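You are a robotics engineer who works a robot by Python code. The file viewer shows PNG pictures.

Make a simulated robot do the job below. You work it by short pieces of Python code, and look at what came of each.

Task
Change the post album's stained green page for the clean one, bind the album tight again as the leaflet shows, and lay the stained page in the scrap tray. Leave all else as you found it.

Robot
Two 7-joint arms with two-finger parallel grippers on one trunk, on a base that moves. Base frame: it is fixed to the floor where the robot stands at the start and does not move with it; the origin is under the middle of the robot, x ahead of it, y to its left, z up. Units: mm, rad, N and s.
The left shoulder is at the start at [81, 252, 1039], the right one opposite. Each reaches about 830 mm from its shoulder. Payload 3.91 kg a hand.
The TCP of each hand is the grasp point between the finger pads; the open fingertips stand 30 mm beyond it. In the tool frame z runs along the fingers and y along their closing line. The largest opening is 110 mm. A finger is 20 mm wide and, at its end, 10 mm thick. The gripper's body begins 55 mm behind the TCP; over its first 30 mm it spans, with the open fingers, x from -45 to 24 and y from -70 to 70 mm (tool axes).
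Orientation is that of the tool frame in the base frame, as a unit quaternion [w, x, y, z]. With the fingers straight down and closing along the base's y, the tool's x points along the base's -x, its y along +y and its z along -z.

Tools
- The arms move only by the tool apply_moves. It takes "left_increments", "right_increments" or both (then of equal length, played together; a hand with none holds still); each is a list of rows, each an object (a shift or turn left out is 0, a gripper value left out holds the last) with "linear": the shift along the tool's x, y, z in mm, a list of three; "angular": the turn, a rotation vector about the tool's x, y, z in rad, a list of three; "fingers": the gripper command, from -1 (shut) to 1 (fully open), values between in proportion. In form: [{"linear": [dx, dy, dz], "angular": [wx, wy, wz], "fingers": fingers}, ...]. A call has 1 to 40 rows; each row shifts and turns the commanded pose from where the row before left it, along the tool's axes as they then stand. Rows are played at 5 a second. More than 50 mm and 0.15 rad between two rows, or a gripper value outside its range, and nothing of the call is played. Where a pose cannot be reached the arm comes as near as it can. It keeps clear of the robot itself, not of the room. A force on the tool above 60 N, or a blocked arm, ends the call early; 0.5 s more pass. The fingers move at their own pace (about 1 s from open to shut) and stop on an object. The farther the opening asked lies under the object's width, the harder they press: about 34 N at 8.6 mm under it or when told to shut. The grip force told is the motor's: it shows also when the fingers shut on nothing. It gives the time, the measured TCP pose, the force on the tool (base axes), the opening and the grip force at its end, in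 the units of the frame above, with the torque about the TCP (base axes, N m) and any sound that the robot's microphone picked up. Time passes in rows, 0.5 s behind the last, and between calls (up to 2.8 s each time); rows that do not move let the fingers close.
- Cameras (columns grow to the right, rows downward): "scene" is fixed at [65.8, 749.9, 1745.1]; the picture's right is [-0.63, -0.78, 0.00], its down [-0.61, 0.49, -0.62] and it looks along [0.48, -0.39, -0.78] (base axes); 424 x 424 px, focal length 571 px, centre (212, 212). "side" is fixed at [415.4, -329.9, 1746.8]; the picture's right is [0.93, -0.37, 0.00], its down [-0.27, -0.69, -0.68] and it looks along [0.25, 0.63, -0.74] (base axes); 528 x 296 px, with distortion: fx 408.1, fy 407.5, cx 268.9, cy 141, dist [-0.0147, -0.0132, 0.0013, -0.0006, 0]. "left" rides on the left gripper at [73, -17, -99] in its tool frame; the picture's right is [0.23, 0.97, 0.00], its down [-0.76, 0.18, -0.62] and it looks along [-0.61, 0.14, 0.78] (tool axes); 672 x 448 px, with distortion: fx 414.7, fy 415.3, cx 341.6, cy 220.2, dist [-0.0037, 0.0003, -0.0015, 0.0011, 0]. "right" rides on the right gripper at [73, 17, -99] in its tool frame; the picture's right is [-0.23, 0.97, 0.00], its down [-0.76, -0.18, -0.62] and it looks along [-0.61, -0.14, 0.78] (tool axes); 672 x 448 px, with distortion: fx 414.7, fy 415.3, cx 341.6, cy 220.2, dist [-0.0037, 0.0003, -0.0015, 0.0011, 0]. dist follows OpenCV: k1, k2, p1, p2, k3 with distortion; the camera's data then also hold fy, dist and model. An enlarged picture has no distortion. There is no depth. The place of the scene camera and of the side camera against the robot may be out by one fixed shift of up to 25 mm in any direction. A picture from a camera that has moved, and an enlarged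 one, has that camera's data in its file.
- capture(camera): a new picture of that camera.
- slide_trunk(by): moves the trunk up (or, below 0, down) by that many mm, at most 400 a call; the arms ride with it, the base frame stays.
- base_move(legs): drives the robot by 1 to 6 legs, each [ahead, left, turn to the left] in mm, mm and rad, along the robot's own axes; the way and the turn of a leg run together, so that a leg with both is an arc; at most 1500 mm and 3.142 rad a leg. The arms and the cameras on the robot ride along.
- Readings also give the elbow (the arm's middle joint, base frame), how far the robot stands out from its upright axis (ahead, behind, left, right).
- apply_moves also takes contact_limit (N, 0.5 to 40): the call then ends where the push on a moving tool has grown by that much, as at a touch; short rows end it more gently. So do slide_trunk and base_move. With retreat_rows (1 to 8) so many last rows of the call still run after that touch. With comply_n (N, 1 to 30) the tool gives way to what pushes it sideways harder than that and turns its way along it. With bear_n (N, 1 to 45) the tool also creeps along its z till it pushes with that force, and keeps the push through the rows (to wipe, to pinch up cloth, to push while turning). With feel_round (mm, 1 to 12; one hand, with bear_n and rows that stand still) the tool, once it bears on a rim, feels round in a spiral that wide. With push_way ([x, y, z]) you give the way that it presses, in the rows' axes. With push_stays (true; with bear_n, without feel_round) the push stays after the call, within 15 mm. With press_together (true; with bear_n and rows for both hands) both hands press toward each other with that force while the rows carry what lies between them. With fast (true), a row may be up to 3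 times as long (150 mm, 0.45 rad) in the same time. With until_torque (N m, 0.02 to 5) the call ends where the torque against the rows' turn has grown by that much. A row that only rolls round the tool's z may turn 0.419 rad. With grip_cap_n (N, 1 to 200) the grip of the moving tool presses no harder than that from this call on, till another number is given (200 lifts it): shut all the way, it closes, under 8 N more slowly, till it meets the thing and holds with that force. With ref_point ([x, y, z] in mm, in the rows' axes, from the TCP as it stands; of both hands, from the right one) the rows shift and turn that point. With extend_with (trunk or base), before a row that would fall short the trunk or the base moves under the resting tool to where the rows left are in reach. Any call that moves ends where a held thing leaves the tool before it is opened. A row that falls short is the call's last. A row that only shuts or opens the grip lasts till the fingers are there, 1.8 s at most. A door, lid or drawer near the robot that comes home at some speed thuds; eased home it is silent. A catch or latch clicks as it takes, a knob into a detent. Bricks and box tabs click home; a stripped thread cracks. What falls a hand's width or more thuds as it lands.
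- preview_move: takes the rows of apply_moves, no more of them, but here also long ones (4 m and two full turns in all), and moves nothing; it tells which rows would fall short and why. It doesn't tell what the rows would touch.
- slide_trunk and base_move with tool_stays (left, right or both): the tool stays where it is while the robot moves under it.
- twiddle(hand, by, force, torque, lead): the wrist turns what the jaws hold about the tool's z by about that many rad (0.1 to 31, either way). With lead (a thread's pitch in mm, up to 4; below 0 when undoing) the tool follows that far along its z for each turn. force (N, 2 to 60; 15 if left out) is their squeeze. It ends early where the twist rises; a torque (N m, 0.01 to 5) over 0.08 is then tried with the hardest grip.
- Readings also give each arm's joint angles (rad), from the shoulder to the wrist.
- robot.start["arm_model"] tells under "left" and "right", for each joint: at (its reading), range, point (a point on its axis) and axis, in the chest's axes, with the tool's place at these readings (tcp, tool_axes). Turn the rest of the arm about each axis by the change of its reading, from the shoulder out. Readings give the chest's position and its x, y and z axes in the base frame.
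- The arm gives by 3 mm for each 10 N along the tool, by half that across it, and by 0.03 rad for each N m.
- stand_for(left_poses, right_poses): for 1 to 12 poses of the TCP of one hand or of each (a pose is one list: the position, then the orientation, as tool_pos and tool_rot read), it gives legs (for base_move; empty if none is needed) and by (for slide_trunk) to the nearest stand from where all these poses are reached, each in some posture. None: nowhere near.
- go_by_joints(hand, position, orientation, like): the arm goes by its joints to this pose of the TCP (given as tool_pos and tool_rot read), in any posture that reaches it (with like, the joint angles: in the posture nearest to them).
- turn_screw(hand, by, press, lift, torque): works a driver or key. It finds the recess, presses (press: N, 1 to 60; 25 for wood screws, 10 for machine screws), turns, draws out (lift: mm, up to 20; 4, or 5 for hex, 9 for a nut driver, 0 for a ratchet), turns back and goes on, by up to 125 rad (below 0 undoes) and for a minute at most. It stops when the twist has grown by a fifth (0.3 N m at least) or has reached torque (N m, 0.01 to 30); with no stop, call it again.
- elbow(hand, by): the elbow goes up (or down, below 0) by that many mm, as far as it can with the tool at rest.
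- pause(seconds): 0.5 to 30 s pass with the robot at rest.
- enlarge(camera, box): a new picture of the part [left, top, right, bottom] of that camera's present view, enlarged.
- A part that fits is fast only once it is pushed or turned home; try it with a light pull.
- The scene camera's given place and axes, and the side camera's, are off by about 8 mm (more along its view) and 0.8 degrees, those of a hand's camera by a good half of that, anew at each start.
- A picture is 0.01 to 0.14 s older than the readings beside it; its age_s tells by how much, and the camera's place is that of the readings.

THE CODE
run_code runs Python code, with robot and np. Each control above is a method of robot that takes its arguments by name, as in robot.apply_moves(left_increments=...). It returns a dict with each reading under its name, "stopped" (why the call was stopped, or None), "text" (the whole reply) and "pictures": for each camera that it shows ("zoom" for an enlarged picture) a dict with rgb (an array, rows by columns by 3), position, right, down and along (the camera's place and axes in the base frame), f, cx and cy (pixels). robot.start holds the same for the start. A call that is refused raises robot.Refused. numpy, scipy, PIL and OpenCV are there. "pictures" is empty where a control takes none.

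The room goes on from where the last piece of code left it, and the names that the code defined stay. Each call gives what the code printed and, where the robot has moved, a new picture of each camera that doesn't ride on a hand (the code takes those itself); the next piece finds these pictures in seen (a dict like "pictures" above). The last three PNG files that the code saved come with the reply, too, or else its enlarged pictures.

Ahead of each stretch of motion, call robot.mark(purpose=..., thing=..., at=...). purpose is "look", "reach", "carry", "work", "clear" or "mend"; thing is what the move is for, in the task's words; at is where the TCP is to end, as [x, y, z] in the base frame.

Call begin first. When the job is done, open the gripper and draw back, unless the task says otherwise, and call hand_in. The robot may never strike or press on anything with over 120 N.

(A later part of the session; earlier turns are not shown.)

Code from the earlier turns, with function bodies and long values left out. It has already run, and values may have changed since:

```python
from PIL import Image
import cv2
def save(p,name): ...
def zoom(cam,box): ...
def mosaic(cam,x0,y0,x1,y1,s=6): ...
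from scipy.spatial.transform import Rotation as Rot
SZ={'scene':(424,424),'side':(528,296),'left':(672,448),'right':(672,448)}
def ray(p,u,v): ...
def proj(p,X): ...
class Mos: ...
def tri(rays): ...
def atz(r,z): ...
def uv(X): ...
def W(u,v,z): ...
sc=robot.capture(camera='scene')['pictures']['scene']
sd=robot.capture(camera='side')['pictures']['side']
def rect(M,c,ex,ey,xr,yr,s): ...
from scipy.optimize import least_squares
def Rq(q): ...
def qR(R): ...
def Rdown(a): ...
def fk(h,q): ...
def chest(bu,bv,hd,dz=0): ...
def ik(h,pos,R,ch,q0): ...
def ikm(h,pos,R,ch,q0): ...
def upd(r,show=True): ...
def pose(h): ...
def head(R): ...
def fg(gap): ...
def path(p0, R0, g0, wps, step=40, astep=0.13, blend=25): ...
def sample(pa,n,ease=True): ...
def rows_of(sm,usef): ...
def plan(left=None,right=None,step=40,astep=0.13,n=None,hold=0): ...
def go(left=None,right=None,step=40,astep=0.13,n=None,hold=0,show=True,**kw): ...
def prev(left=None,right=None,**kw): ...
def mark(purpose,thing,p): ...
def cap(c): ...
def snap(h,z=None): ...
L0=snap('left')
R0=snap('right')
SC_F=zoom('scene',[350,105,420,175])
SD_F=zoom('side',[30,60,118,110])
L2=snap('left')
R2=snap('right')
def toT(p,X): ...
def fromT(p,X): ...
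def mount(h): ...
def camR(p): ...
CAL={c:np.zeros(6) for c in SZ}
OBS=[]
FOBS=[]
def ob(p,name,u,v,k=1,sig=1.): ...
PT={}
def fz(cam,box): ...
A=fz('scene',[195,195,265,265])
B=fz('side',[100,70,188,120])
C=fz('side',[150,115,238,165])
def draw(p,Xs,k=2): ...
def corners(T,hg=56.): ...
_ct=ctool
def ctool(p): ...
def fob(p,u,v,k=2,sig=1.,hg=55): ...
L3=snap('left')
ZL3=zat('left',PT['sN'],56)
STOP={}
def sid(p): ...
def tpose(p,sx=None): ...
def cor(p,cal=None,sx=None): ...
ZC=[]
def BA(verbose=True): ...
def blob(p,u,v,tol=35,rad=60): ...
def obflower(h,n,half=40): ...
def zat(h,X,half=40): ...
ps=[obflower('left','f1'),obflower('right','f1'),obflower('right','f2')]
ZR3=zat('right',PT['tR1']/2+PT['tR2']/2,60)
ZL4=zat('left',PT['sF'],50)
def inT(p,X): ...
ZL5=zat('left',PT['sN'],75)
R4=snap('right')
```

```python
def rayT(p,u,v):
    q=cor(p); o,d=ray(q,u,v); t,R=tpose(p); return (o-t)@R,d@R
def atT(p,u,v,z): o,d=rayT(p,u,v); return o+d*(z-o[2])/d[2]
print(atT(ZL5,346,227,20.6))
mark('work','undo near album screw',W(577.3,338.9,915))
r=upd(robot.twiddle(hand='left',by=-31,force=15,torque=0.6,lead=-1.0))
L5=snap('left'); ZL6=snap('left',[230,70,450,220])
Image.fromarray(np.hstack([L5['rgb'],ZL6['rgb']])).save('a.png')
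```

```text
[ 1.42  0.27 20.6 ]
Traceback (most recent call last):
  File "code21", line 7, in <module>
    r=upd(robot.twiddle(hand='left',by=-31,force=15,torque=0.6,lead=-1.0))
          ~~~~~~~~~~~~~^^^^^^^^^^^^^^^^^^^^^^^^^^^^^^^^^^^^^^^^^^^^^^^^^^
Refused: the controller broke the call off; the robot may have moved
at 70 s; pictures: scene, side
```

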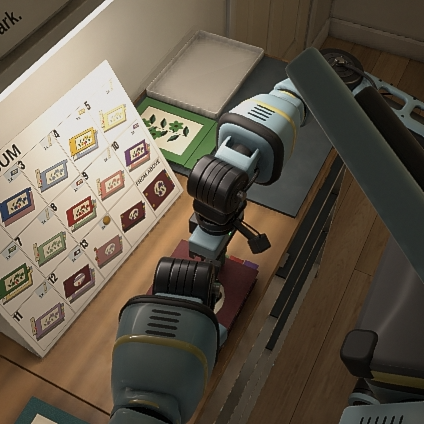

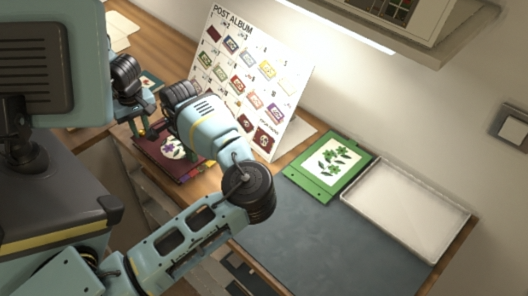

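```python
r=upd(robot.pause(seconds=0.5)); print(r['text'])
L5=snap('left'); ZL6=snap('left',[230,70,450,220]); R5=snap('right'); D=zat('side',PT['sN'],25)
Image.fromarray(np.vstack([np.hstack([L5['rgb'],ZL6['rgb']]),np.hstack([draw(R5,list(PT.values()),1),cv2.resize(D['rgb'],(672,448))])])).save('a.png')
```

```text
t 70.9 stopped: None
  left [577.81 339.28 912.6 ] a=79.67 tilt [-0.11  0.2 ] F [-1.54 -1.72  0.2 ] T [-0.05, 0.01, 0.02] gap 21.5 grip 34.1
  right [618.06 162.56 909.2 ] a=0.07 tilt [0.16 0.2 ] F [0.39 0.37 0.7 ] T [-0.01, 0.03, -0.01] gap 8.4 grip 0.1
time: 70.9
left_tool_pos: [387.0, 547.0, 912.6]
left_tool_rot: [0.0, 0.788, -0.616, -0.002]
left_contact_force: [-0.7, -2.2, 0.2]
left_mean force: [-0.81, -1.34, -0.05]
left_ft_torque: [-0.05, 0.01, 0.02]
left_finger_gap: 21.5
left_grip_force: 34.1
left_joint angles: [-0.401, 2.44, 1.094, 2.115, -1.225, 1.295, -0.497]
left_elbow: [165.1, 749.6, 1178.5]
right_tool_pos: [496.4, 402.5, 909.2]
right_tool_rot: [0.001, -0.211, 0.977, 0.002]
right_contact_force: [0.2, 0.5, 0.7]
right_mean force: [0.33, 0.66, 0.74]
right_ft_torque: [-0.01, 0.03, -0.01]
right_finger_gap: 8.4
right_grip_force: 0.1
right_joint angles: [2.307, 0.25, -1.567, 1.698, -1.422, 1.592, -1.691]
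right_elbow: [560.3, 100.5, 1090.6]
trunk travel left (down, up): [-301.0, 213.0]
robot x, y, heading: [63.7, 208.8, 0.428]
stands out: [518.0, 316.0, 521.0, 359.0]
chest position: [121.6, 238.0, 1049.5]
chest axes: [[0.7587, 0.3445, -0.5528], [-0.4134, 0.9105, 0.0], [0.5034, 0.2286, 0.8333]]
at 71 s; pictures: scene, side, a.png
```

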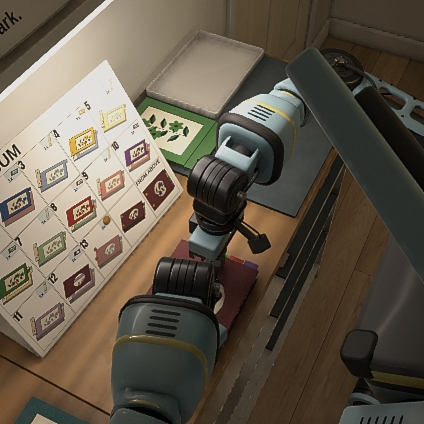

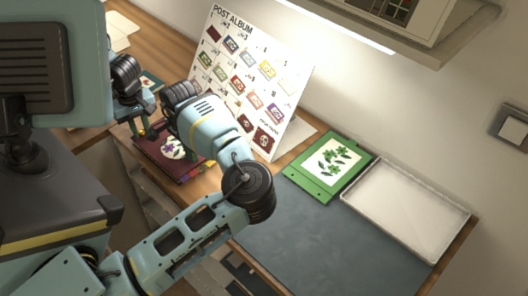

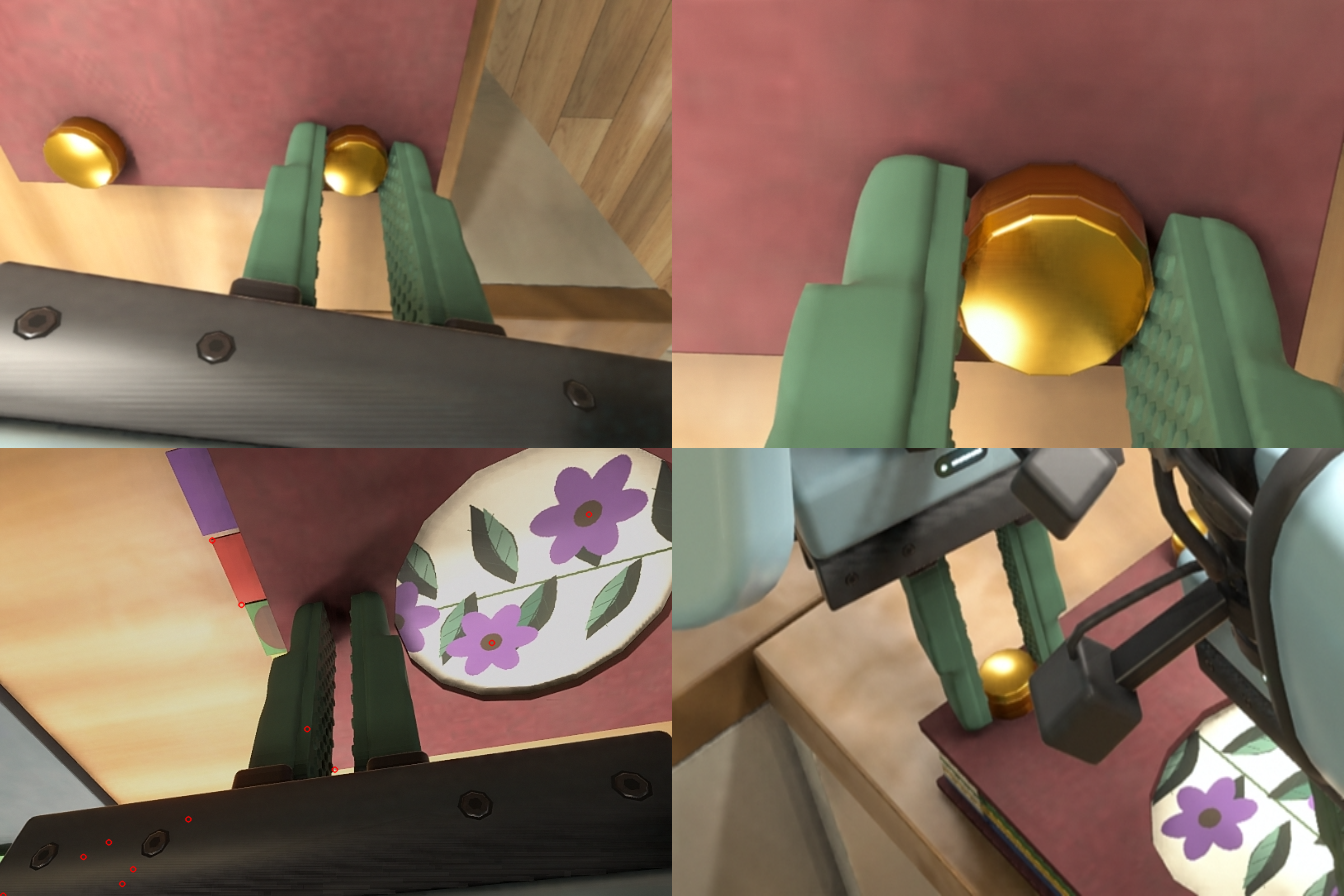

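```python
v3=np.array([(565,722),(672,722),(768,764),(830,838),(852,928),(766,1083),(677,1123),(578,1126),(489,1091),(421,1025),(393,938),(408,846),(469,769)],float); v3[:,1]-=448; v3=(v3+.5)/2-.5
def circ(P):
    A_=np.c_[2*P[:,:2],np.ones(len(P))]; s=np.linalg.lstsq(A_,(P[:,:2]**2).sum(1),rcond=None)[0]; return s[:2],np.sqrt(s[2]+s[:2]@s[:2])
print(circ(np.array([atT(ZL3,u,v,40.12) for u,v in v3])))
Image.fromarray(cv2.resize(ZL6['rgb'][140:400,260:520],None,fx=4,fy=4,interpolation=cv2.INTER_CUBIC)).save('a.png')
v6=np.array([(1029,217),(1075,216),(1114,233),(1140,260),(1110,362),(1072,374),(1029,374),(993,359),(970,327),(962,291),(970,256),(996,231)],float); v6[:,0]-=672
for z in (17,19,21,23): print(z,circ(np.array([atT(ZL6,u,v,z) for u,v in v6])))
ZL7=zat('left',PT['sF'],56); Image.fromarray(draw(ZL7,[PT['sF']],2)).save('b.png')
```

```text
(array([-0.81, -0.31]), np.float64(10.489731838646236))
17 (array([ 3.24, -0.58]), np.float64(9.960747269528044))
19 (array([ 2.04, -0.23]), np.float64(10.139043195593263))
21 (array([0.85, 0.12]), np.float64(10.317339121658488))
23 (array([-0.35,  0.47]), np.float64(10.495635047723704))
at 71 s; pictures: a.png, b.png
```

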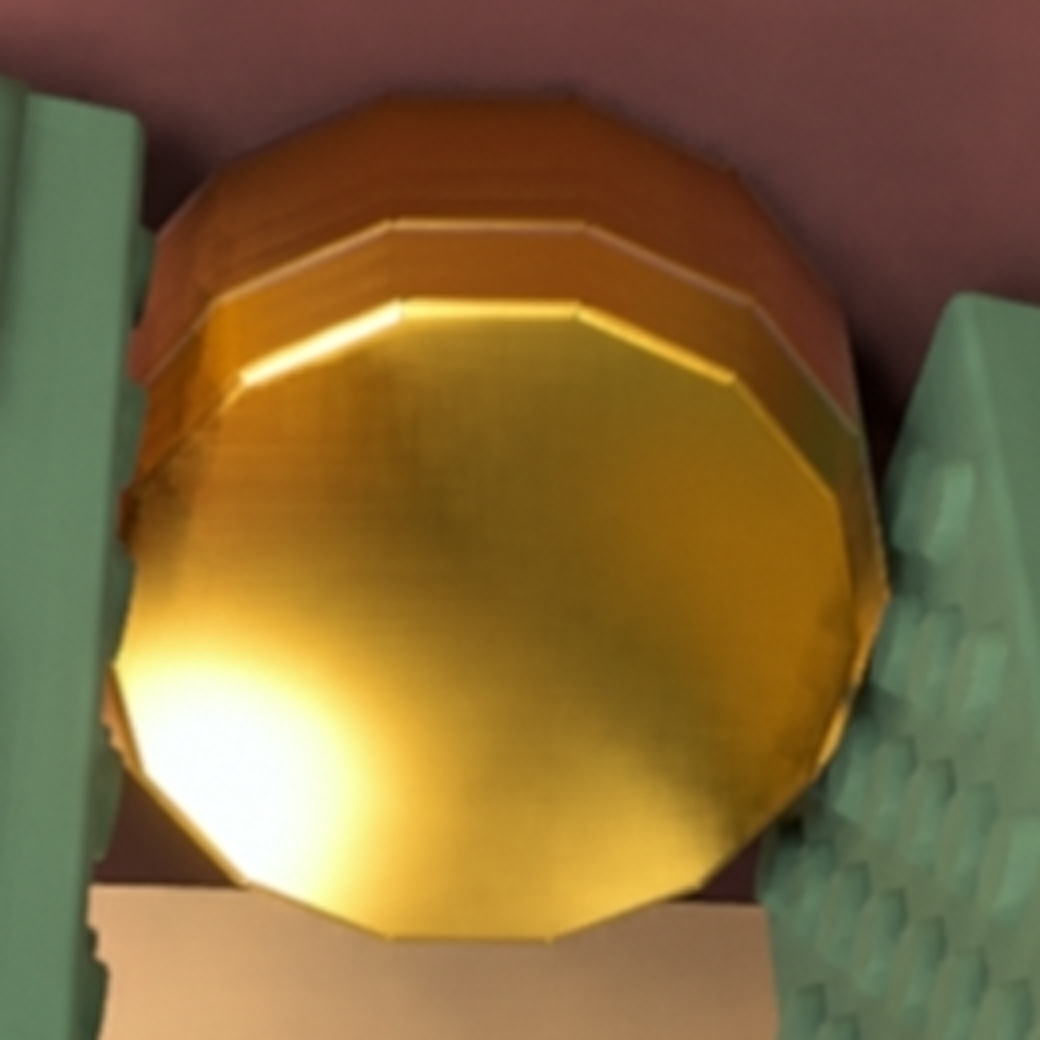

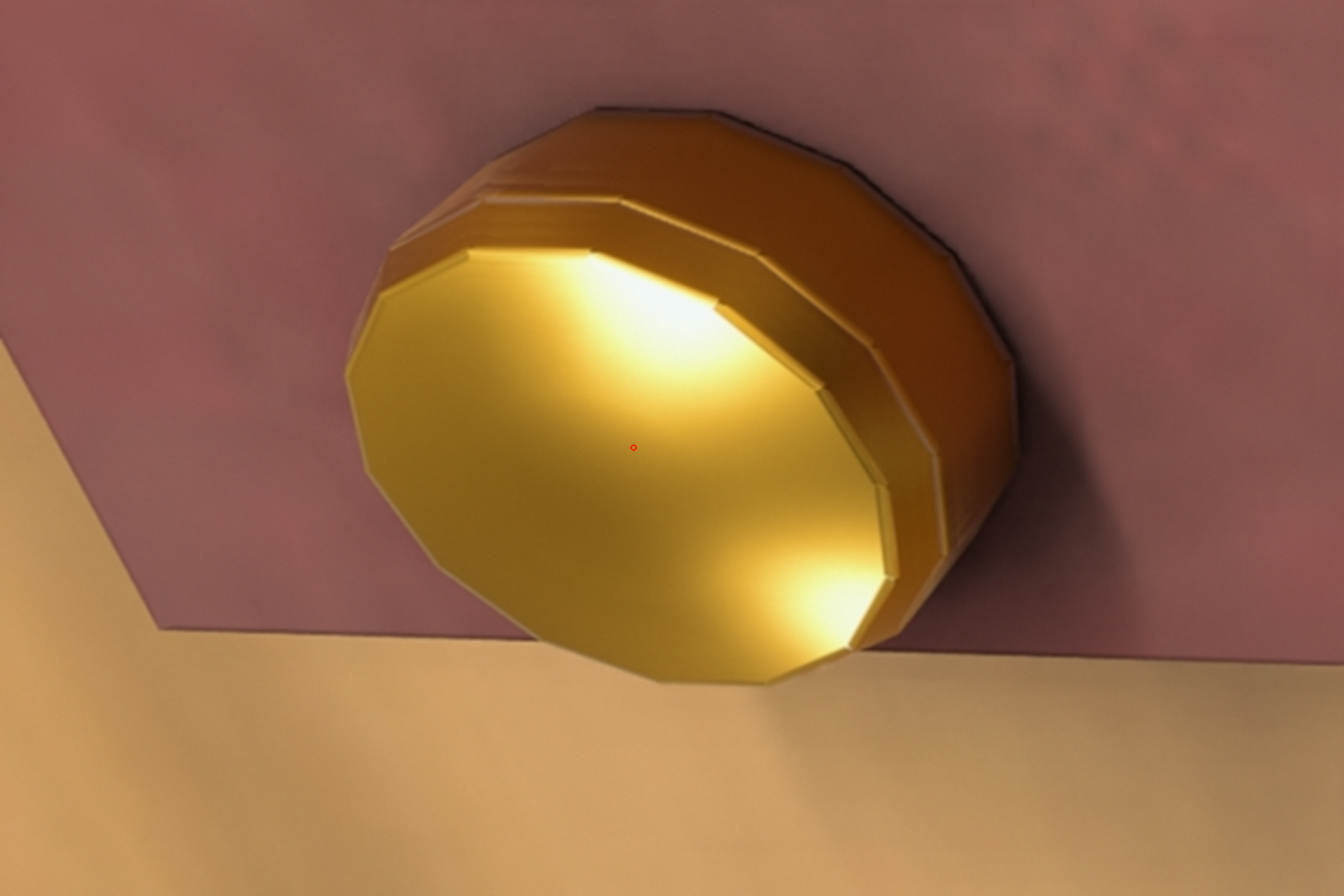

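```python
def center_px(p,verts,z):
    q=cor(p); P=np.array([atz(ray(q,u,v),z) for u,v in verts]); c,r=circ(P)
    ph=np.angle(np.mean(np.exp(14j*np.arctan2(P[:,1]-c[1],P[:,0]-c[0]))))/14
    return proj(q,np.r_[c,z])[0],uv(np.r_[c,z]),r,np.rad2deg(ph)
v7=(np.array([(470,252),(591,252),(717,302),(822,388),(883,485),(893,577),(852,647),(768,684),(658,682),(543,641),(440,567),(367,471),(346,375),(381,295)],float)+.5)/2-.5
v6=(np.array([(400,302),(580,304),(734,380),(836,500),(700,888),(551,941),(392,938),(245,882),(141,776),(115,665),(241,377)],float)+.5)/4-.5+[260,140]
c7=center_px(ZL7,v7,889.5); print(c7); ob(ZL7,'sF',*c7[0],sig=1.2); ob(ZL7,'cSF',161,628,2,1.5)
FOBS.append((ZL6,1,-1,10.75,260+142/4,140+118/4,2.5)); FOBS.append((ZL6,1,1,10.75,260+955/4,140+294/4,2.5))
ZC.append(('cFF',879.2,.5))
s=BA()
print(center_px(ZL3,v3,889.8),center_px(ZL7,v7,889.6))
for z in (889.5,890.5,891.5,892.5): print(center_px(ZL6,v6,z))
print(uv(tpose(ZL6)[0]),uv(PT['sN']),uv(PT['sF']))
```

```text
(array([312.58, 238.55]), array([668.33, 341.33, 889.5 ]), np.float64(10.557630377441148), np.float64(-0.4102317147822106))
scene [-1.13  7.83 11.84] [-0.15 -0.51 -0.37]
side [11.56 12.24 20.15] [-0.01  0.   -0.03]
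left [-3.78 -1.2   4.87] [-0.2  -0.17 -0.06]
right [ 0.68 -4.89 -3.01] [-0.01 -0.35 -0.49]
shift [  7.39  -2.34 -18.45] finger [ 9.69  0.88 29.5 ]
rms 0.5749449122903039 [('F', 2, array([0.5, 2. ])), ('F', 3, array([-0.3, -2.6]))]
(array([310.39, 241.69]), array([577.23, 338.94, 889.8 ]), np.float64(10.481111096992084), np.float64(-0.888478432058474)) (array([312.59, 238.55]), array([667.6 , 340.48, 889.6 ]), np.float64(10.485321028839621), np.float64(-0.4711794260812294))
(array([380.43, 299.17]), array([577.04, 339.24, 889.5 ]), np.float64(10.474268439852422), np.float64(1.2031322667764337))
(array([380.43, 299.17]), array([577.1 , 338.61, 890.5 ]), np.float64(10.384606512441199), np.float64(1.2031322667759432))
(array([380.43, 299.17]), array([577.17, 337.99, 891.5 ]), np.float64(10.294944584986341), np.float64(1.2031322667754776))
(array([380.43, 299.17]), array([577.23, 337.36, 892.5 ]), np.float64(10.205282657566551), np.float64(1.203132266776214))
[577.23 339.09 912.1 ] [577.35 338.9  889.89] [667.4  340.29 889.88]
at 71 s; pictures: none, as the robot has not moved
```

```python
mark('work','hold the album down',W(618,162,909))
r=upd(robot.apply_moves(right_increments=[{'linear':[0,0,0]}]*4,bear_n=10,push_stays=True))
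mark('work','undo near album screw',W(577.3,338.9,912))
r=upd(robot.apply_moves(left_increments=[{'angular':[0,0,-.1]}]*3,until_torque=0.6))
print(r['text'])
ZL8=snap('left',[230,70,450,220])
Image.fromarray(np.hstack([cv2.resize(p['rgb'][140:400,260:520],None,fx=3,fy=3,interpolation=cv2.INTER_CUBIC) for p in (ZL6,ZL8)])).save('a.png')
```

```text
t 71.8 stopped: None
  left [577.81 339.28 912.6 ] a=79.42 tilt [-0.11  0.2 ] F [-0.34  0.7   0.7 ] T [0.02, 0.05, -0.02] gap 21.5 grip 34.0
  right [617.96 162.61 908.9 ] a=0.07 tilt [0.16 0.2 ] F [ 0.35 -0.93  9.7 ] T [-0.08, 0.07, -0.01] gap 8.4 grip 0.1
   ["right joints allow a turn about the tool's z of: [5.061, -1.222]"]
t 72.7 stopped: None
  left [577.85 339.37 912.7 ] a=96.37 tilt [-0.16  0.03] F [-0.94 -1.11 -0.1 ] T [0.01, 0.01, -0.1] gap 21.5 grip 34.5
  right [617.87 162.65 908.9 ] a=0.07 tilt [0.16 0.2 ] F [ 0.46 -0.43 11.1 ] T [-0.07, 0.04, 0.04] gap 8.4 grip 0.0
   ["left joints allow a turn about the tool's z of: [2.793, -3.316]"]
time: 72.7
left_tool_pos: [387.0, 547.1, 912.7]
left_tool_rot: [0.001, 0.869, -0.495, -0.001]
left_contact_force: [-0.4, -1.4, -0.1]
left_ft_torque: [0.01, 0.01, -0.1]
left_finger_gap: 21.5
left_grip_force: 34.5
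left_joint angles: [-0.368, 2.454, 1.052, 2.112, -1.204, 1.265, -0.216]
left_elbow: [166.3, 741.8, 1186.5]
right_tool_pos: [496.2, 402.5, 908.9]
right_tool_rot: [0.001, -0.211, 0.977, 0.002]
right_contact_force: [0.6, -0.2, 11.1]
right_still pressing with: 10
right_ft_torque: [-0.07, 0.04, 0.04]
right_finger_gap: 8.4
right_grip_force: 0.0
right_joint angles: [2.306, 0.25, -1.567, 1.698, -1.424, 1.59, -1.691]
right_elbow: [560.3, 100.5, 1090.6]
left joints allow a turn about the tool's z of: [2.793, -3.316]
trunk travel left (down, up): [-301.0, 213.0]
robot x, y, heading: [63.7, 208.7, 0.428]
stands out: [518.0, 316.0, 518.0, 359.0]
chest position: [121.2, 237.6, 1049.5]
chest axes: [[0.759, 0.3447, -0.5524], [-0.4134, 0.9105, 0.0002], [0.503, 0.2282, 0.8336]]
at 73 s; pictures: scene, side, a.png
```

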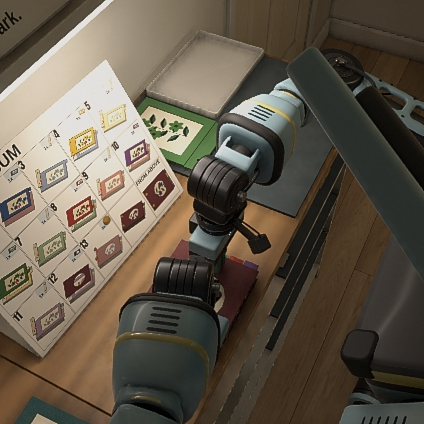

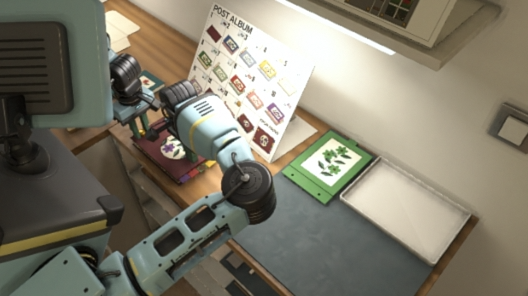

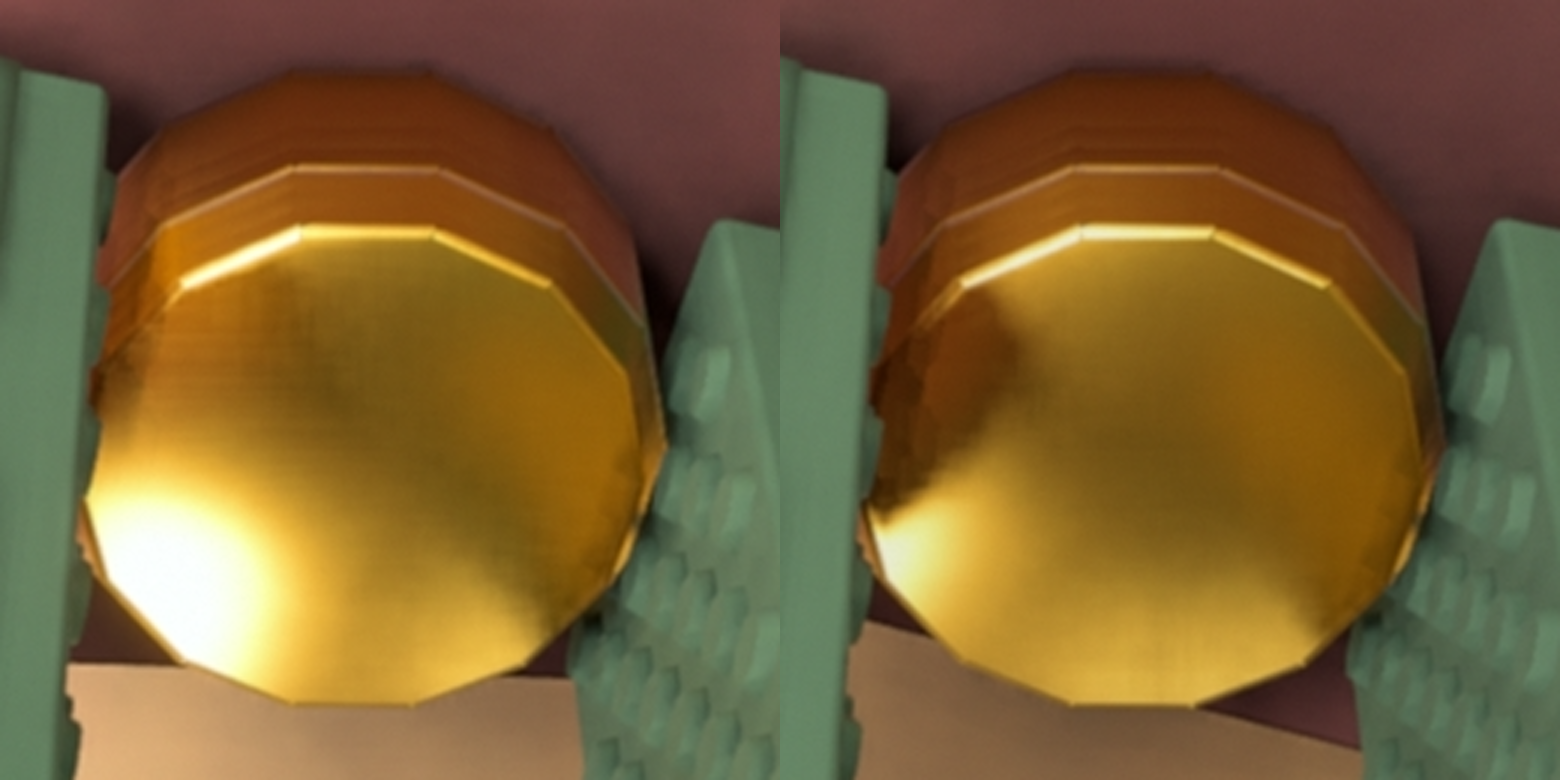

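```python
r=upd(robot.apply_moves(left_increments=[{'angular':[0,0,-.3]}]*10,until_torque=0.5))
print(r['left_joint angles'])
ZL9=snap('left',[230,70,450,220]); L6=snap('left')
Image.fromarray(np.hstack([cv2.resize(p['rgb'][140:400,260:520],None,fx=3,fy=3,interpolation=cv2.INTER_CUBIC) for p in (ZL8,ZL9)])).save('a.png')
Image.fromarray(draw(L6,list(PT.values()),1)).save('b.png')
```

```text
t 75.2 stopped: None
  left [578.01 338.75 913.1 ] a=-91.14 tilt [0. 0.] F [-1.1 -1.7  2. ] T [0.02, 0.03, -0.01] gap 21.5 grip 33.8
  right [617.49 163.26 910.2 ] a=-0.06 tilt [0.27 0.18] F [0.33 0.73 9.2 ] T [-0.04, 0.05, -0.02] gap 8.4 grip 0.0
   ["left joints allow a turn about the tool's z of: [5.76, -0.175]"]
[-0.297, 2.492, 0.962, 2.112, -1.162, 1.194, 2.763]
at 75 s; pictures: scene, side, a.png, b.png
```

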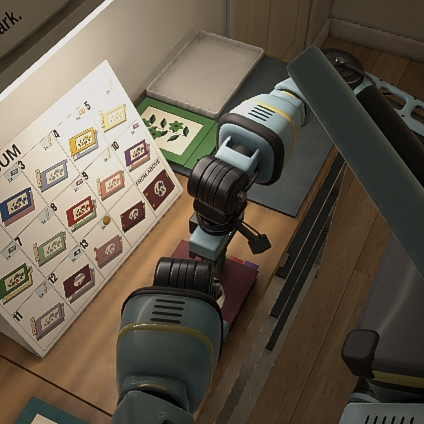

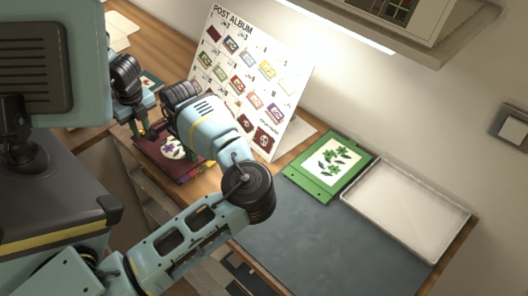

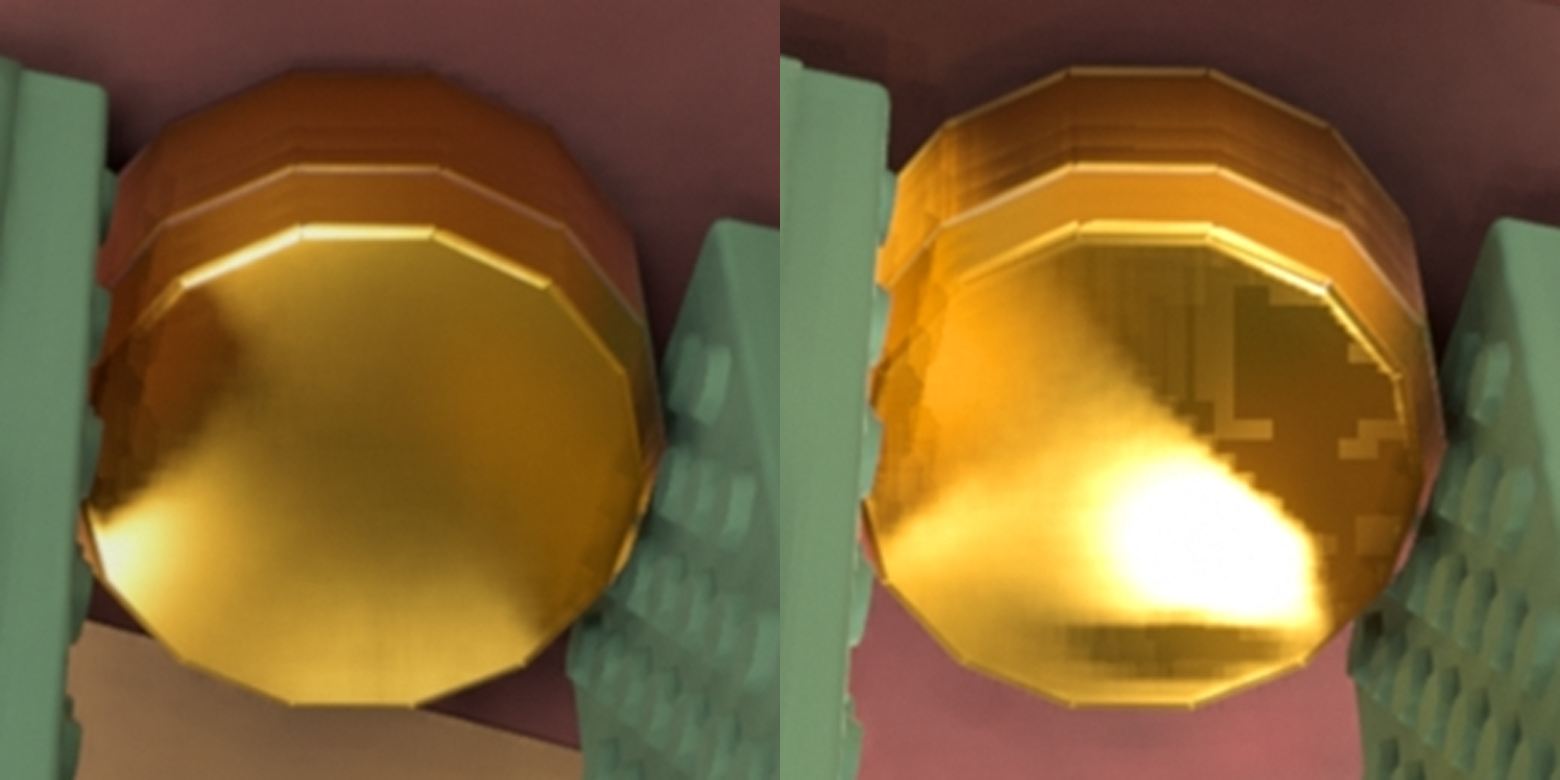

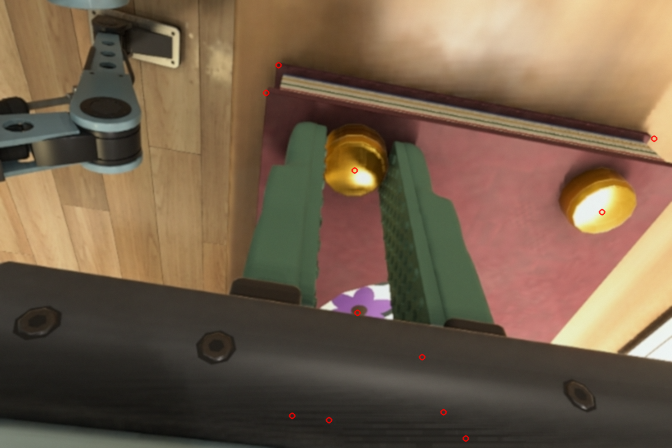

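```python
def mf(r,h='left'): return uv(r.get(h+'_mean force',r[h+'_contact_force']))
def still(n,**k): return [dict({'linear':[0,0,0]},**k)]*n
def stroke(turn,dz_open,lead,gap=17.5,**kw):
    n=int(np.ceil(abs(turn)/.41)); 
    rows=[{'fingers':fg(31)}]+[{'angular':[0,0,-turn/n],'linear':[0,0,dz_open/n]}]*n+[{'linear':[0,0,0]}]+[{'fingers':fg(gap)}]
    rows+=[{'angular':[0,0,turn/n],'linear':[0,0,lead*turn/(2*np.pi)/n]}]*n+still(3)
    r=upd(robot.apply_moves(left_increments=rows,**kw)); print('mean F',mf(r),r['left_joint angles']); return r
r=stroke(-5.5,1.2,0)
ZL10=snap('left',[230,70,450,220]); L7=snap('left')
Image.fromarray(np.hstack([ZL10['rgb'],draw(L7,list(PT.values()),1)])).save('a.png')
```

```text
t 82.8 stopped: None
  left [577.07 339.83 911.4 ] a=-91.14 tilt [0. 0.] F [-1.43 -1.22  2.4 ] T [0.02, 0.01, -0.04] gap 22.0 grip 15.4
  right [617.63 163.08 910.2 ] a=0.05 tilt [0.27 0.18] F [ 0.58  0.07 10.2 ] T [-0.05, 0.04, -0.01] gap 8.4 grip 0.0
   ["left joints allow a turn about the tool's z of: [5.76, -0.175]"]
mean F [-0.83 -1.2   2.22] [-0.309, 2.482, 0.977, 2.114, -1.173, 1.206, 2.768]
at 83 s; pictures: scene, side, a.png
```

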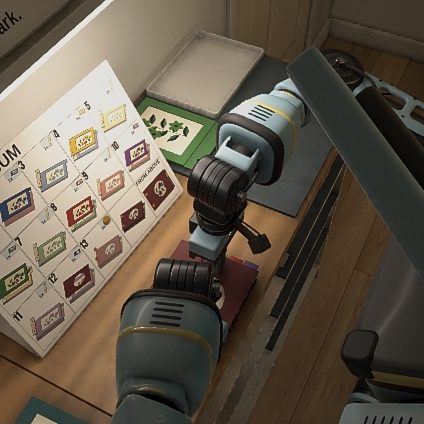

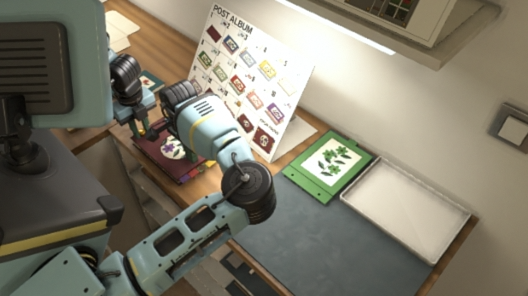

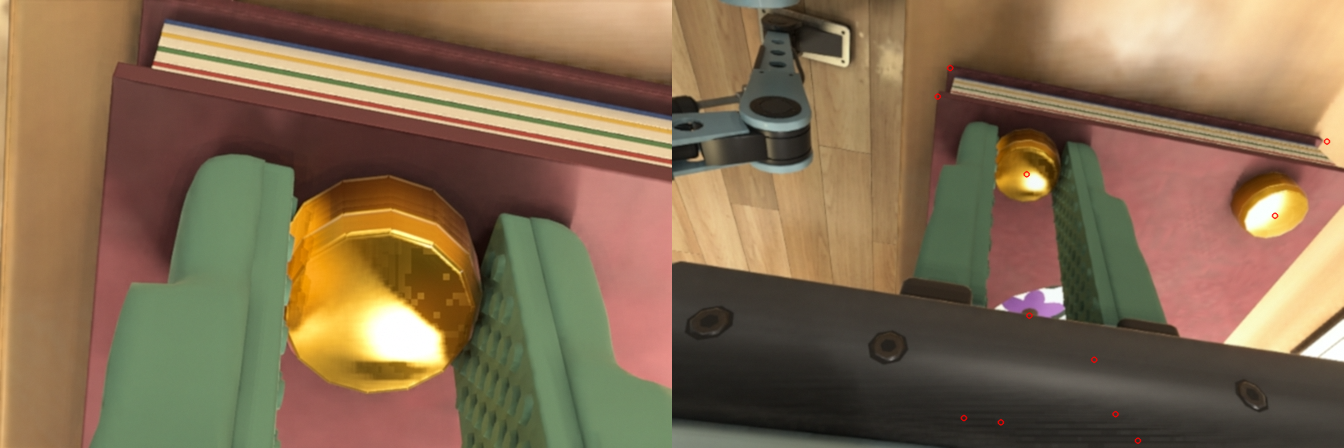

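```python
for i in range(3):
    r=stroke(-5.5,0.6,1.5)
    if mf(r)[2]>-0.9: break
ZL10=snap('left',[230,70,450,220]); L7=snap('left')
Image.fromarray(np.hstack([ZL10['rgb'],draw(L7,list(PT.values()),1)])).save('a.png')
```

```text
t 90.4 stopped: None
  left [576.99 339.65 911.7 ] a=-91.55 tilt [ 0.06 -0.1 ] F [-1.54 -1.72  0.1 ] T [-0.07, 0.01, 0.04] gap 21.9 grip 16.4
  right [617.53 163.35 910.2 ] a=0.05 tilt [0.16 0.2 ] F [-0.56 -0.51 10.1 ] T [-0.01, 0.05, -0.04] gap 8.4 grip 0.0
   ["left joints allow a turn about the tool's z of: [5.76, -0.175]"]
mean F [-1.56 -2.04  0.14] [-0.318, 2.48, 0.981, 2.114, -1.178, 1.206, 2.766]
at 90 s; pictures: scene, side, a.png
```

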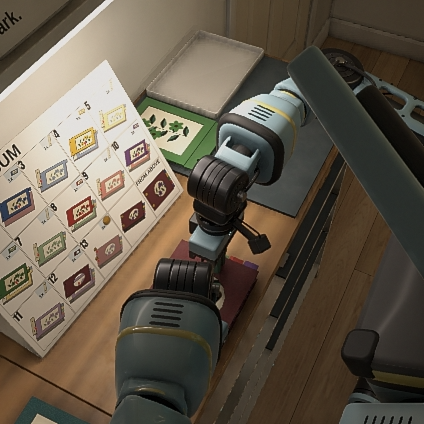

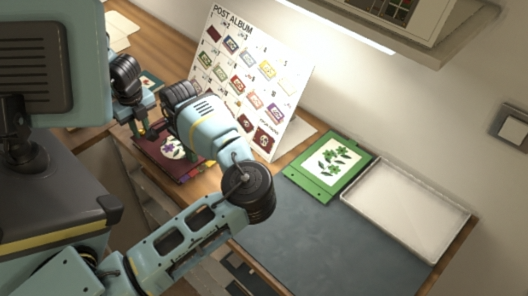

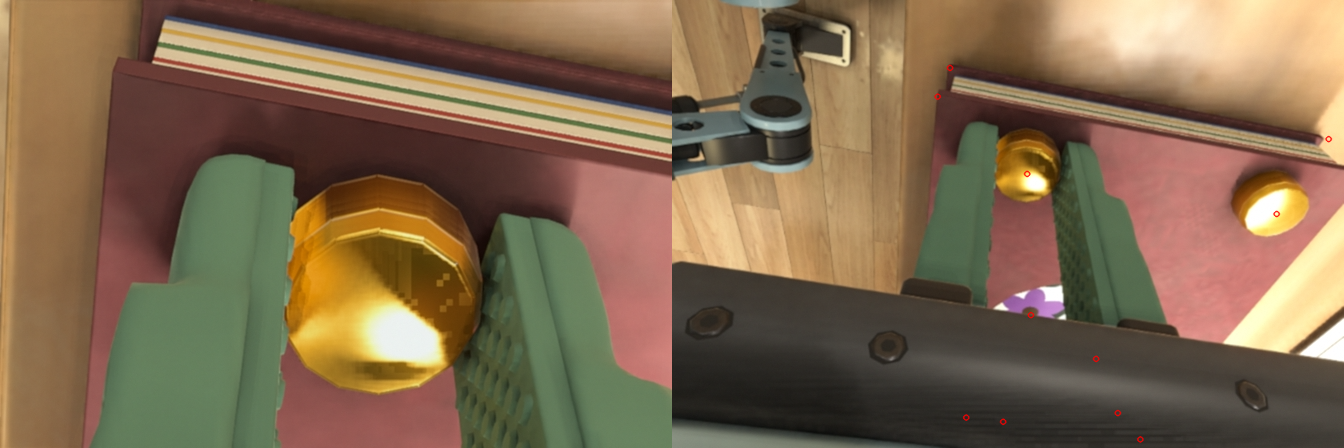

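```python
r=upd(robot.apply_moves(left_increments=[{'linear':[0,0,-1.2]}]+still(4))); print(mf(r))
ZL11=snap('left',[230,70,450,220]); D=zat('side',PT['sN'],25)
Image.fromarray(np.vstack([np.hstack([ZL10['rgb'],ZL11['rgb']]),cv2.copyMakeBorder(cv2.resize(D['rgb'],None,fx=2,fy=2),0,0,0,288,0)])).save('a.png')
```

```text
t 91.5 stopped: None
  left [577.3  339.84 913.  ] a=-91.62 tilt [ 0.06 -0.1 ] F [-0.67 -2.22 -3.6 ] T [-0.01, -0.01, 0.0] gap 21.9 grip 16.4
  right [617.66 163.4  910.2 ] a=-0.06 tilt [0.16 0.2 ] F [-0.09  0.04 10.7 ] T [-0.02, 0.1, -0.06] gap 8.4 grip 0.0
   ["left joints allow a turn about the tool's z of: [5.76, -0.175]"]
[-0.67 -2.   -3.78]
at 92 s; pictures: scene, side, a.png
```

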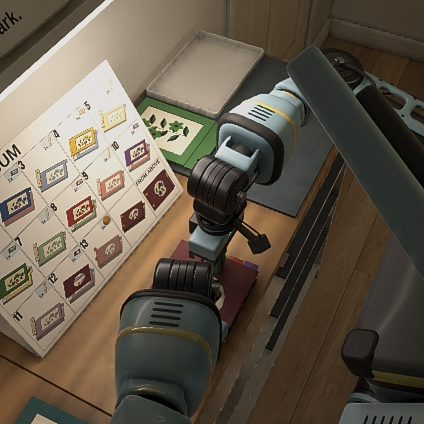

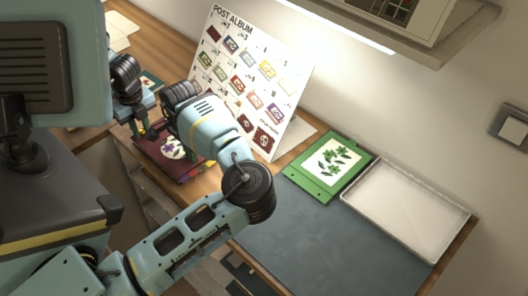

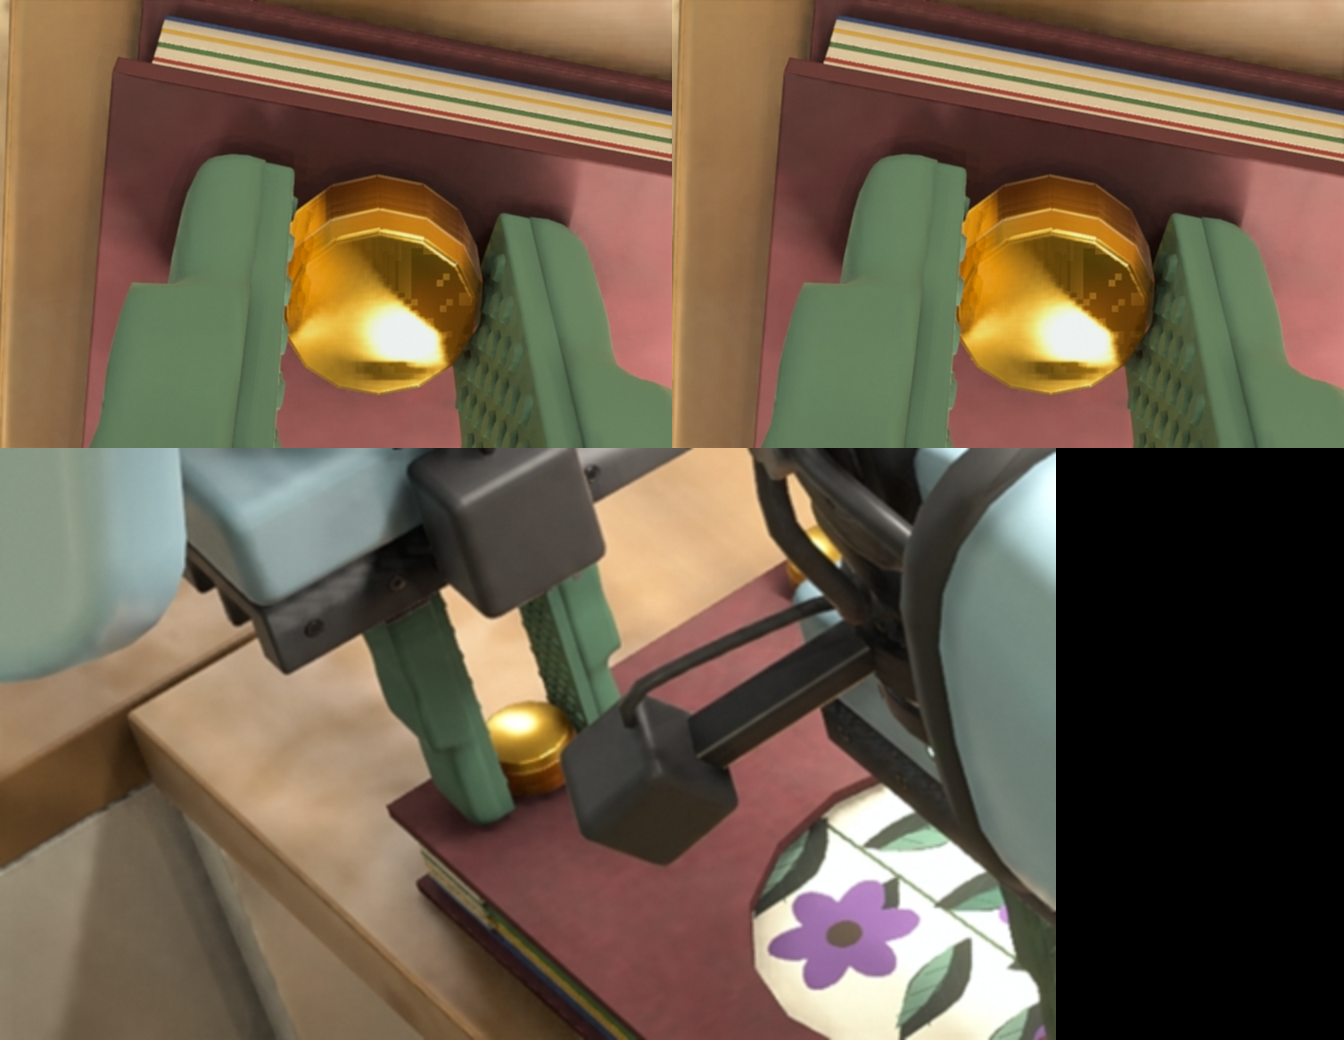

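```python
def stroke(turn,dz_open,lead,pull=0,gap=17.5,**kw):
    n=int(np.ceil(abs(turn)/.41)); 
    rows=[{'fingers':fg(31)}]+[{'angular':[0,0,-turn/n],'linear':[0,0,dz_open/n]}]*n+[{'linear':[0,0,0]}]+[{'fingers':fg(gap)}]
    rows+=[{'angular':[0,0,turn/n],'linear':[0,0,lead*turn/(2*np.pi)/n]}]*n+([{'linear':[0,0,-pull]}] if pull else [])+still(4)
    r=upd(robot.apply_moves(left_increments=rows,**kw),False); print(r['time'],r['stopped'],'mean F',mf(r),'T',r['left_ft_torque'],uv(r['left_tool_pos']),r['left_finger_gap'],r['left_joint angles'][6],[l for l in r['text'].split('\n') if 'sound' in l or 'hear' in l]); return r
ims=[]
for i in range(4):
    r=stroke(-5.5,1.2,1.2,1.0); ims.append(snap('left',[230,70,450,220])['rgb'])
    if mf(r)[2]>-1.0: break
Image.fromarray(np.hstack([im[:,200:560] for im in ims])).save('a.png')
```

```text
100.0 None mean F [ 1.61 -0.35 -3.52] T [-0.02, -0.02, 0.02] [577.89 340.67 914.9 ] 21.9 2.768 []
108.1 None mean F [ 0.43  0.85 -0.56] T [0.03, -0.01, 0.02] [577.02 338.98 915.6 ] 21.9 2.77 []
at 108 s; pictures: scene, side, a.png
```

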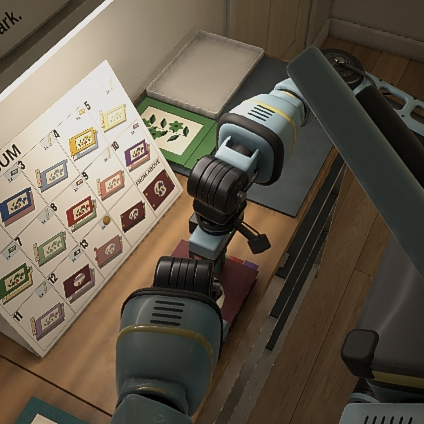

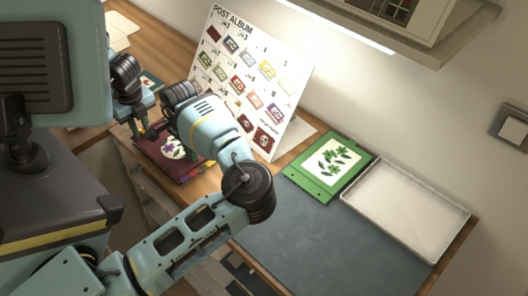

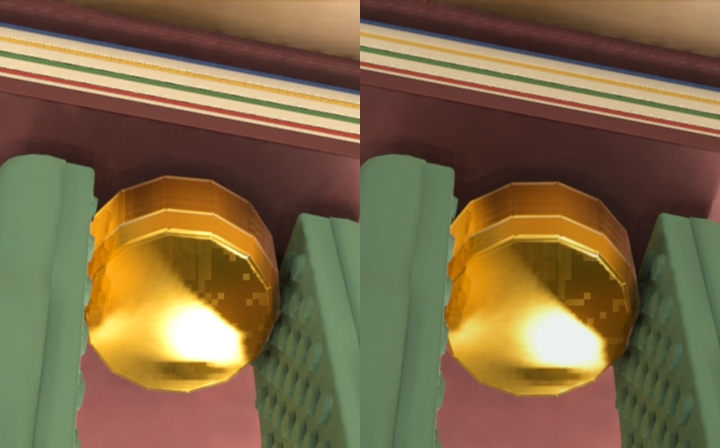

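```python
mark('carry','near album screw',W(577.3,339.5,935))
r=upd(robot.apply_moves(left_increments=[{'linear':[0,0,-3]},{'linear':[0,0,-6]},{'linear':[0,0,-8]},{'linear':[0,0,-5]}],contact_limit=4))
ZL12=snap('left',[230,50,470,210]); L8=snap('left'); D=zat('side',PT['sN']+[0,0,15],25)
Image.fromarray(np.vstack([np.hstack([ZL12['rgb'],L8['rgb']]),cv2.copyMakeBorder(cv2.resize(D['rgb'],None,fx=2,fy=2),0,0,0,288,0)])).save('a.png')
```

```text
t 109.7 stopped: None
  left [578.11 339.7  937.3 ] a=-91.20 tilt [0.01 0.41] F [0.22 0.01 0.6 ] T [0.02, 0.02, -0.02] gap 21.9 grip 16.6
  right [617.57 163.44 909.8 ] a=0.07 tilt [ 0.11 -0.02] F [ 0.31 -0.03 10.2 ] T [-0.02, 0.1, 0.02] gap 8.4 grip 0.0
   ["left joints allow a turn about the tool's z of: [5.76, -0.349]"]
at 110 s; pictures: scene, side, a.png
```

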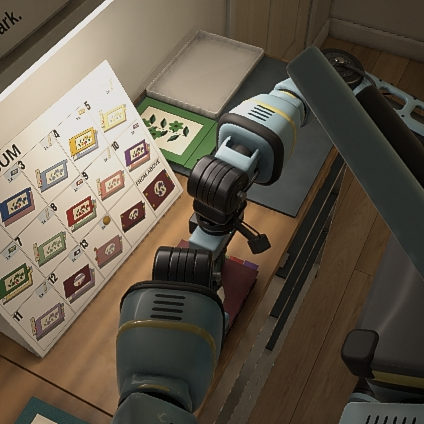

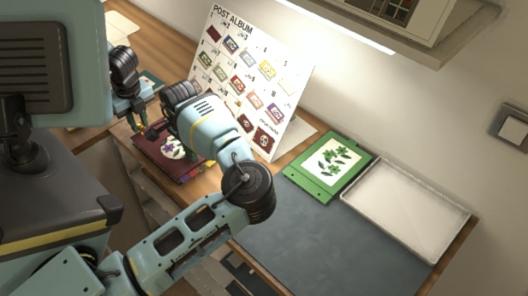

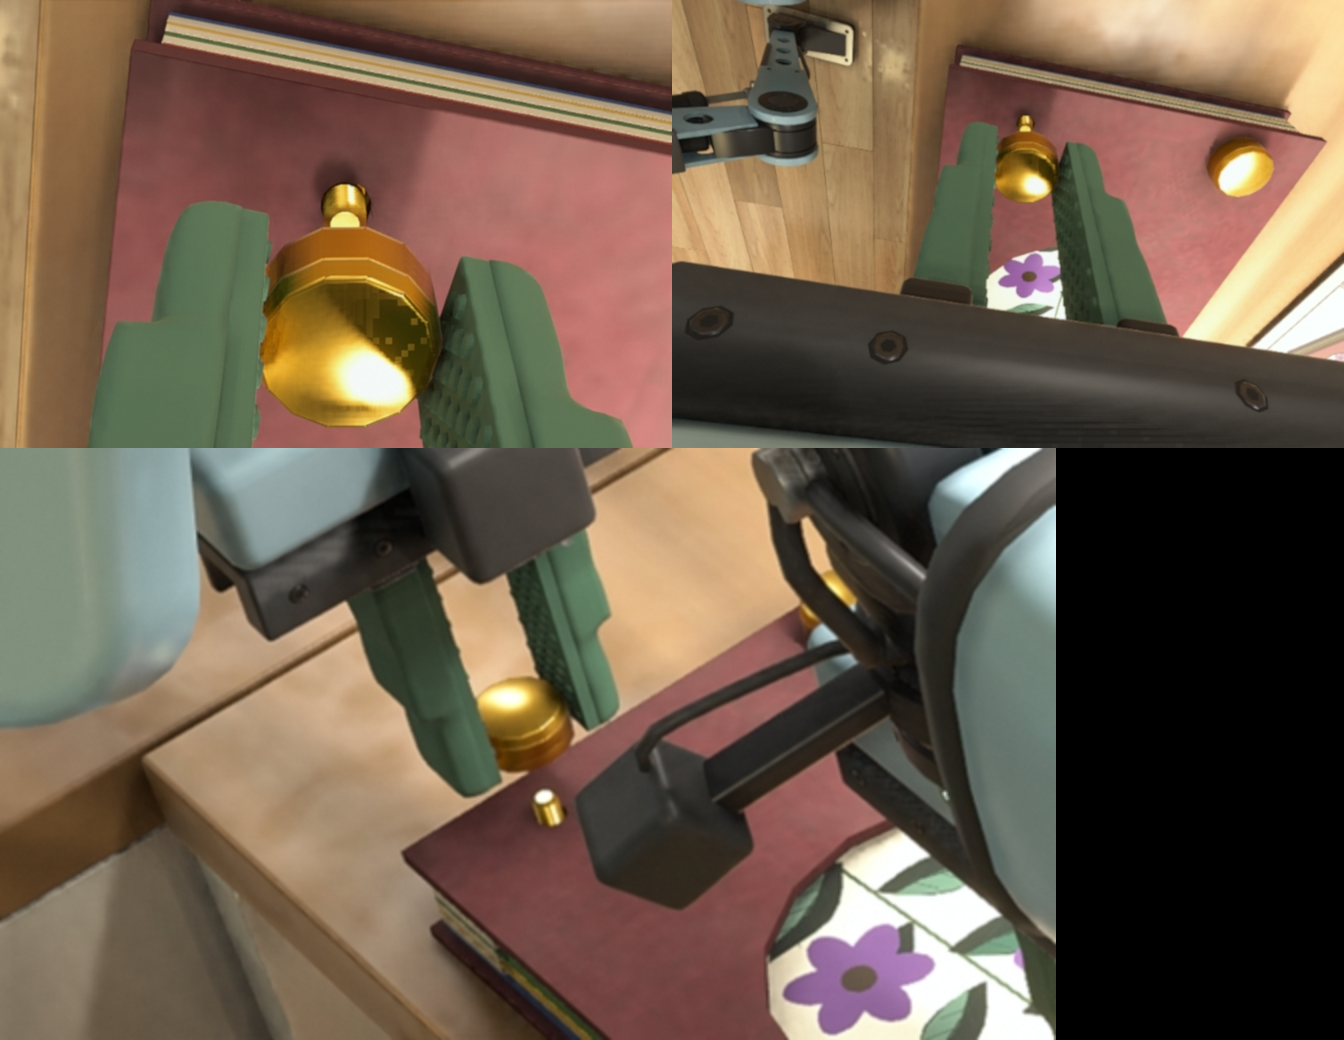

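```python
ZL13=snap('left',[297,85,409,160]); Image.fromarray(draw(ZL13,[],2)).save('a.png')
q=cor(D); print('table corner',uv(atz(ray(q,145/2,(760-448)/2),852)), uv(atz(ray(q,700/2,(470-448)/2),852)))
pf=obflower('left','f2')
print(uv(tpose(ZL13)[0]))
```

```text
table corner [527.38 456.29 852.  ] [688.57 445.87 852.  ]
left f2 [348.54 208.02] [336.06 223.77] [ 308  180   82   57 3535]
[577.75 339.84 936.93]
at 110 s; pictures: a.png
```

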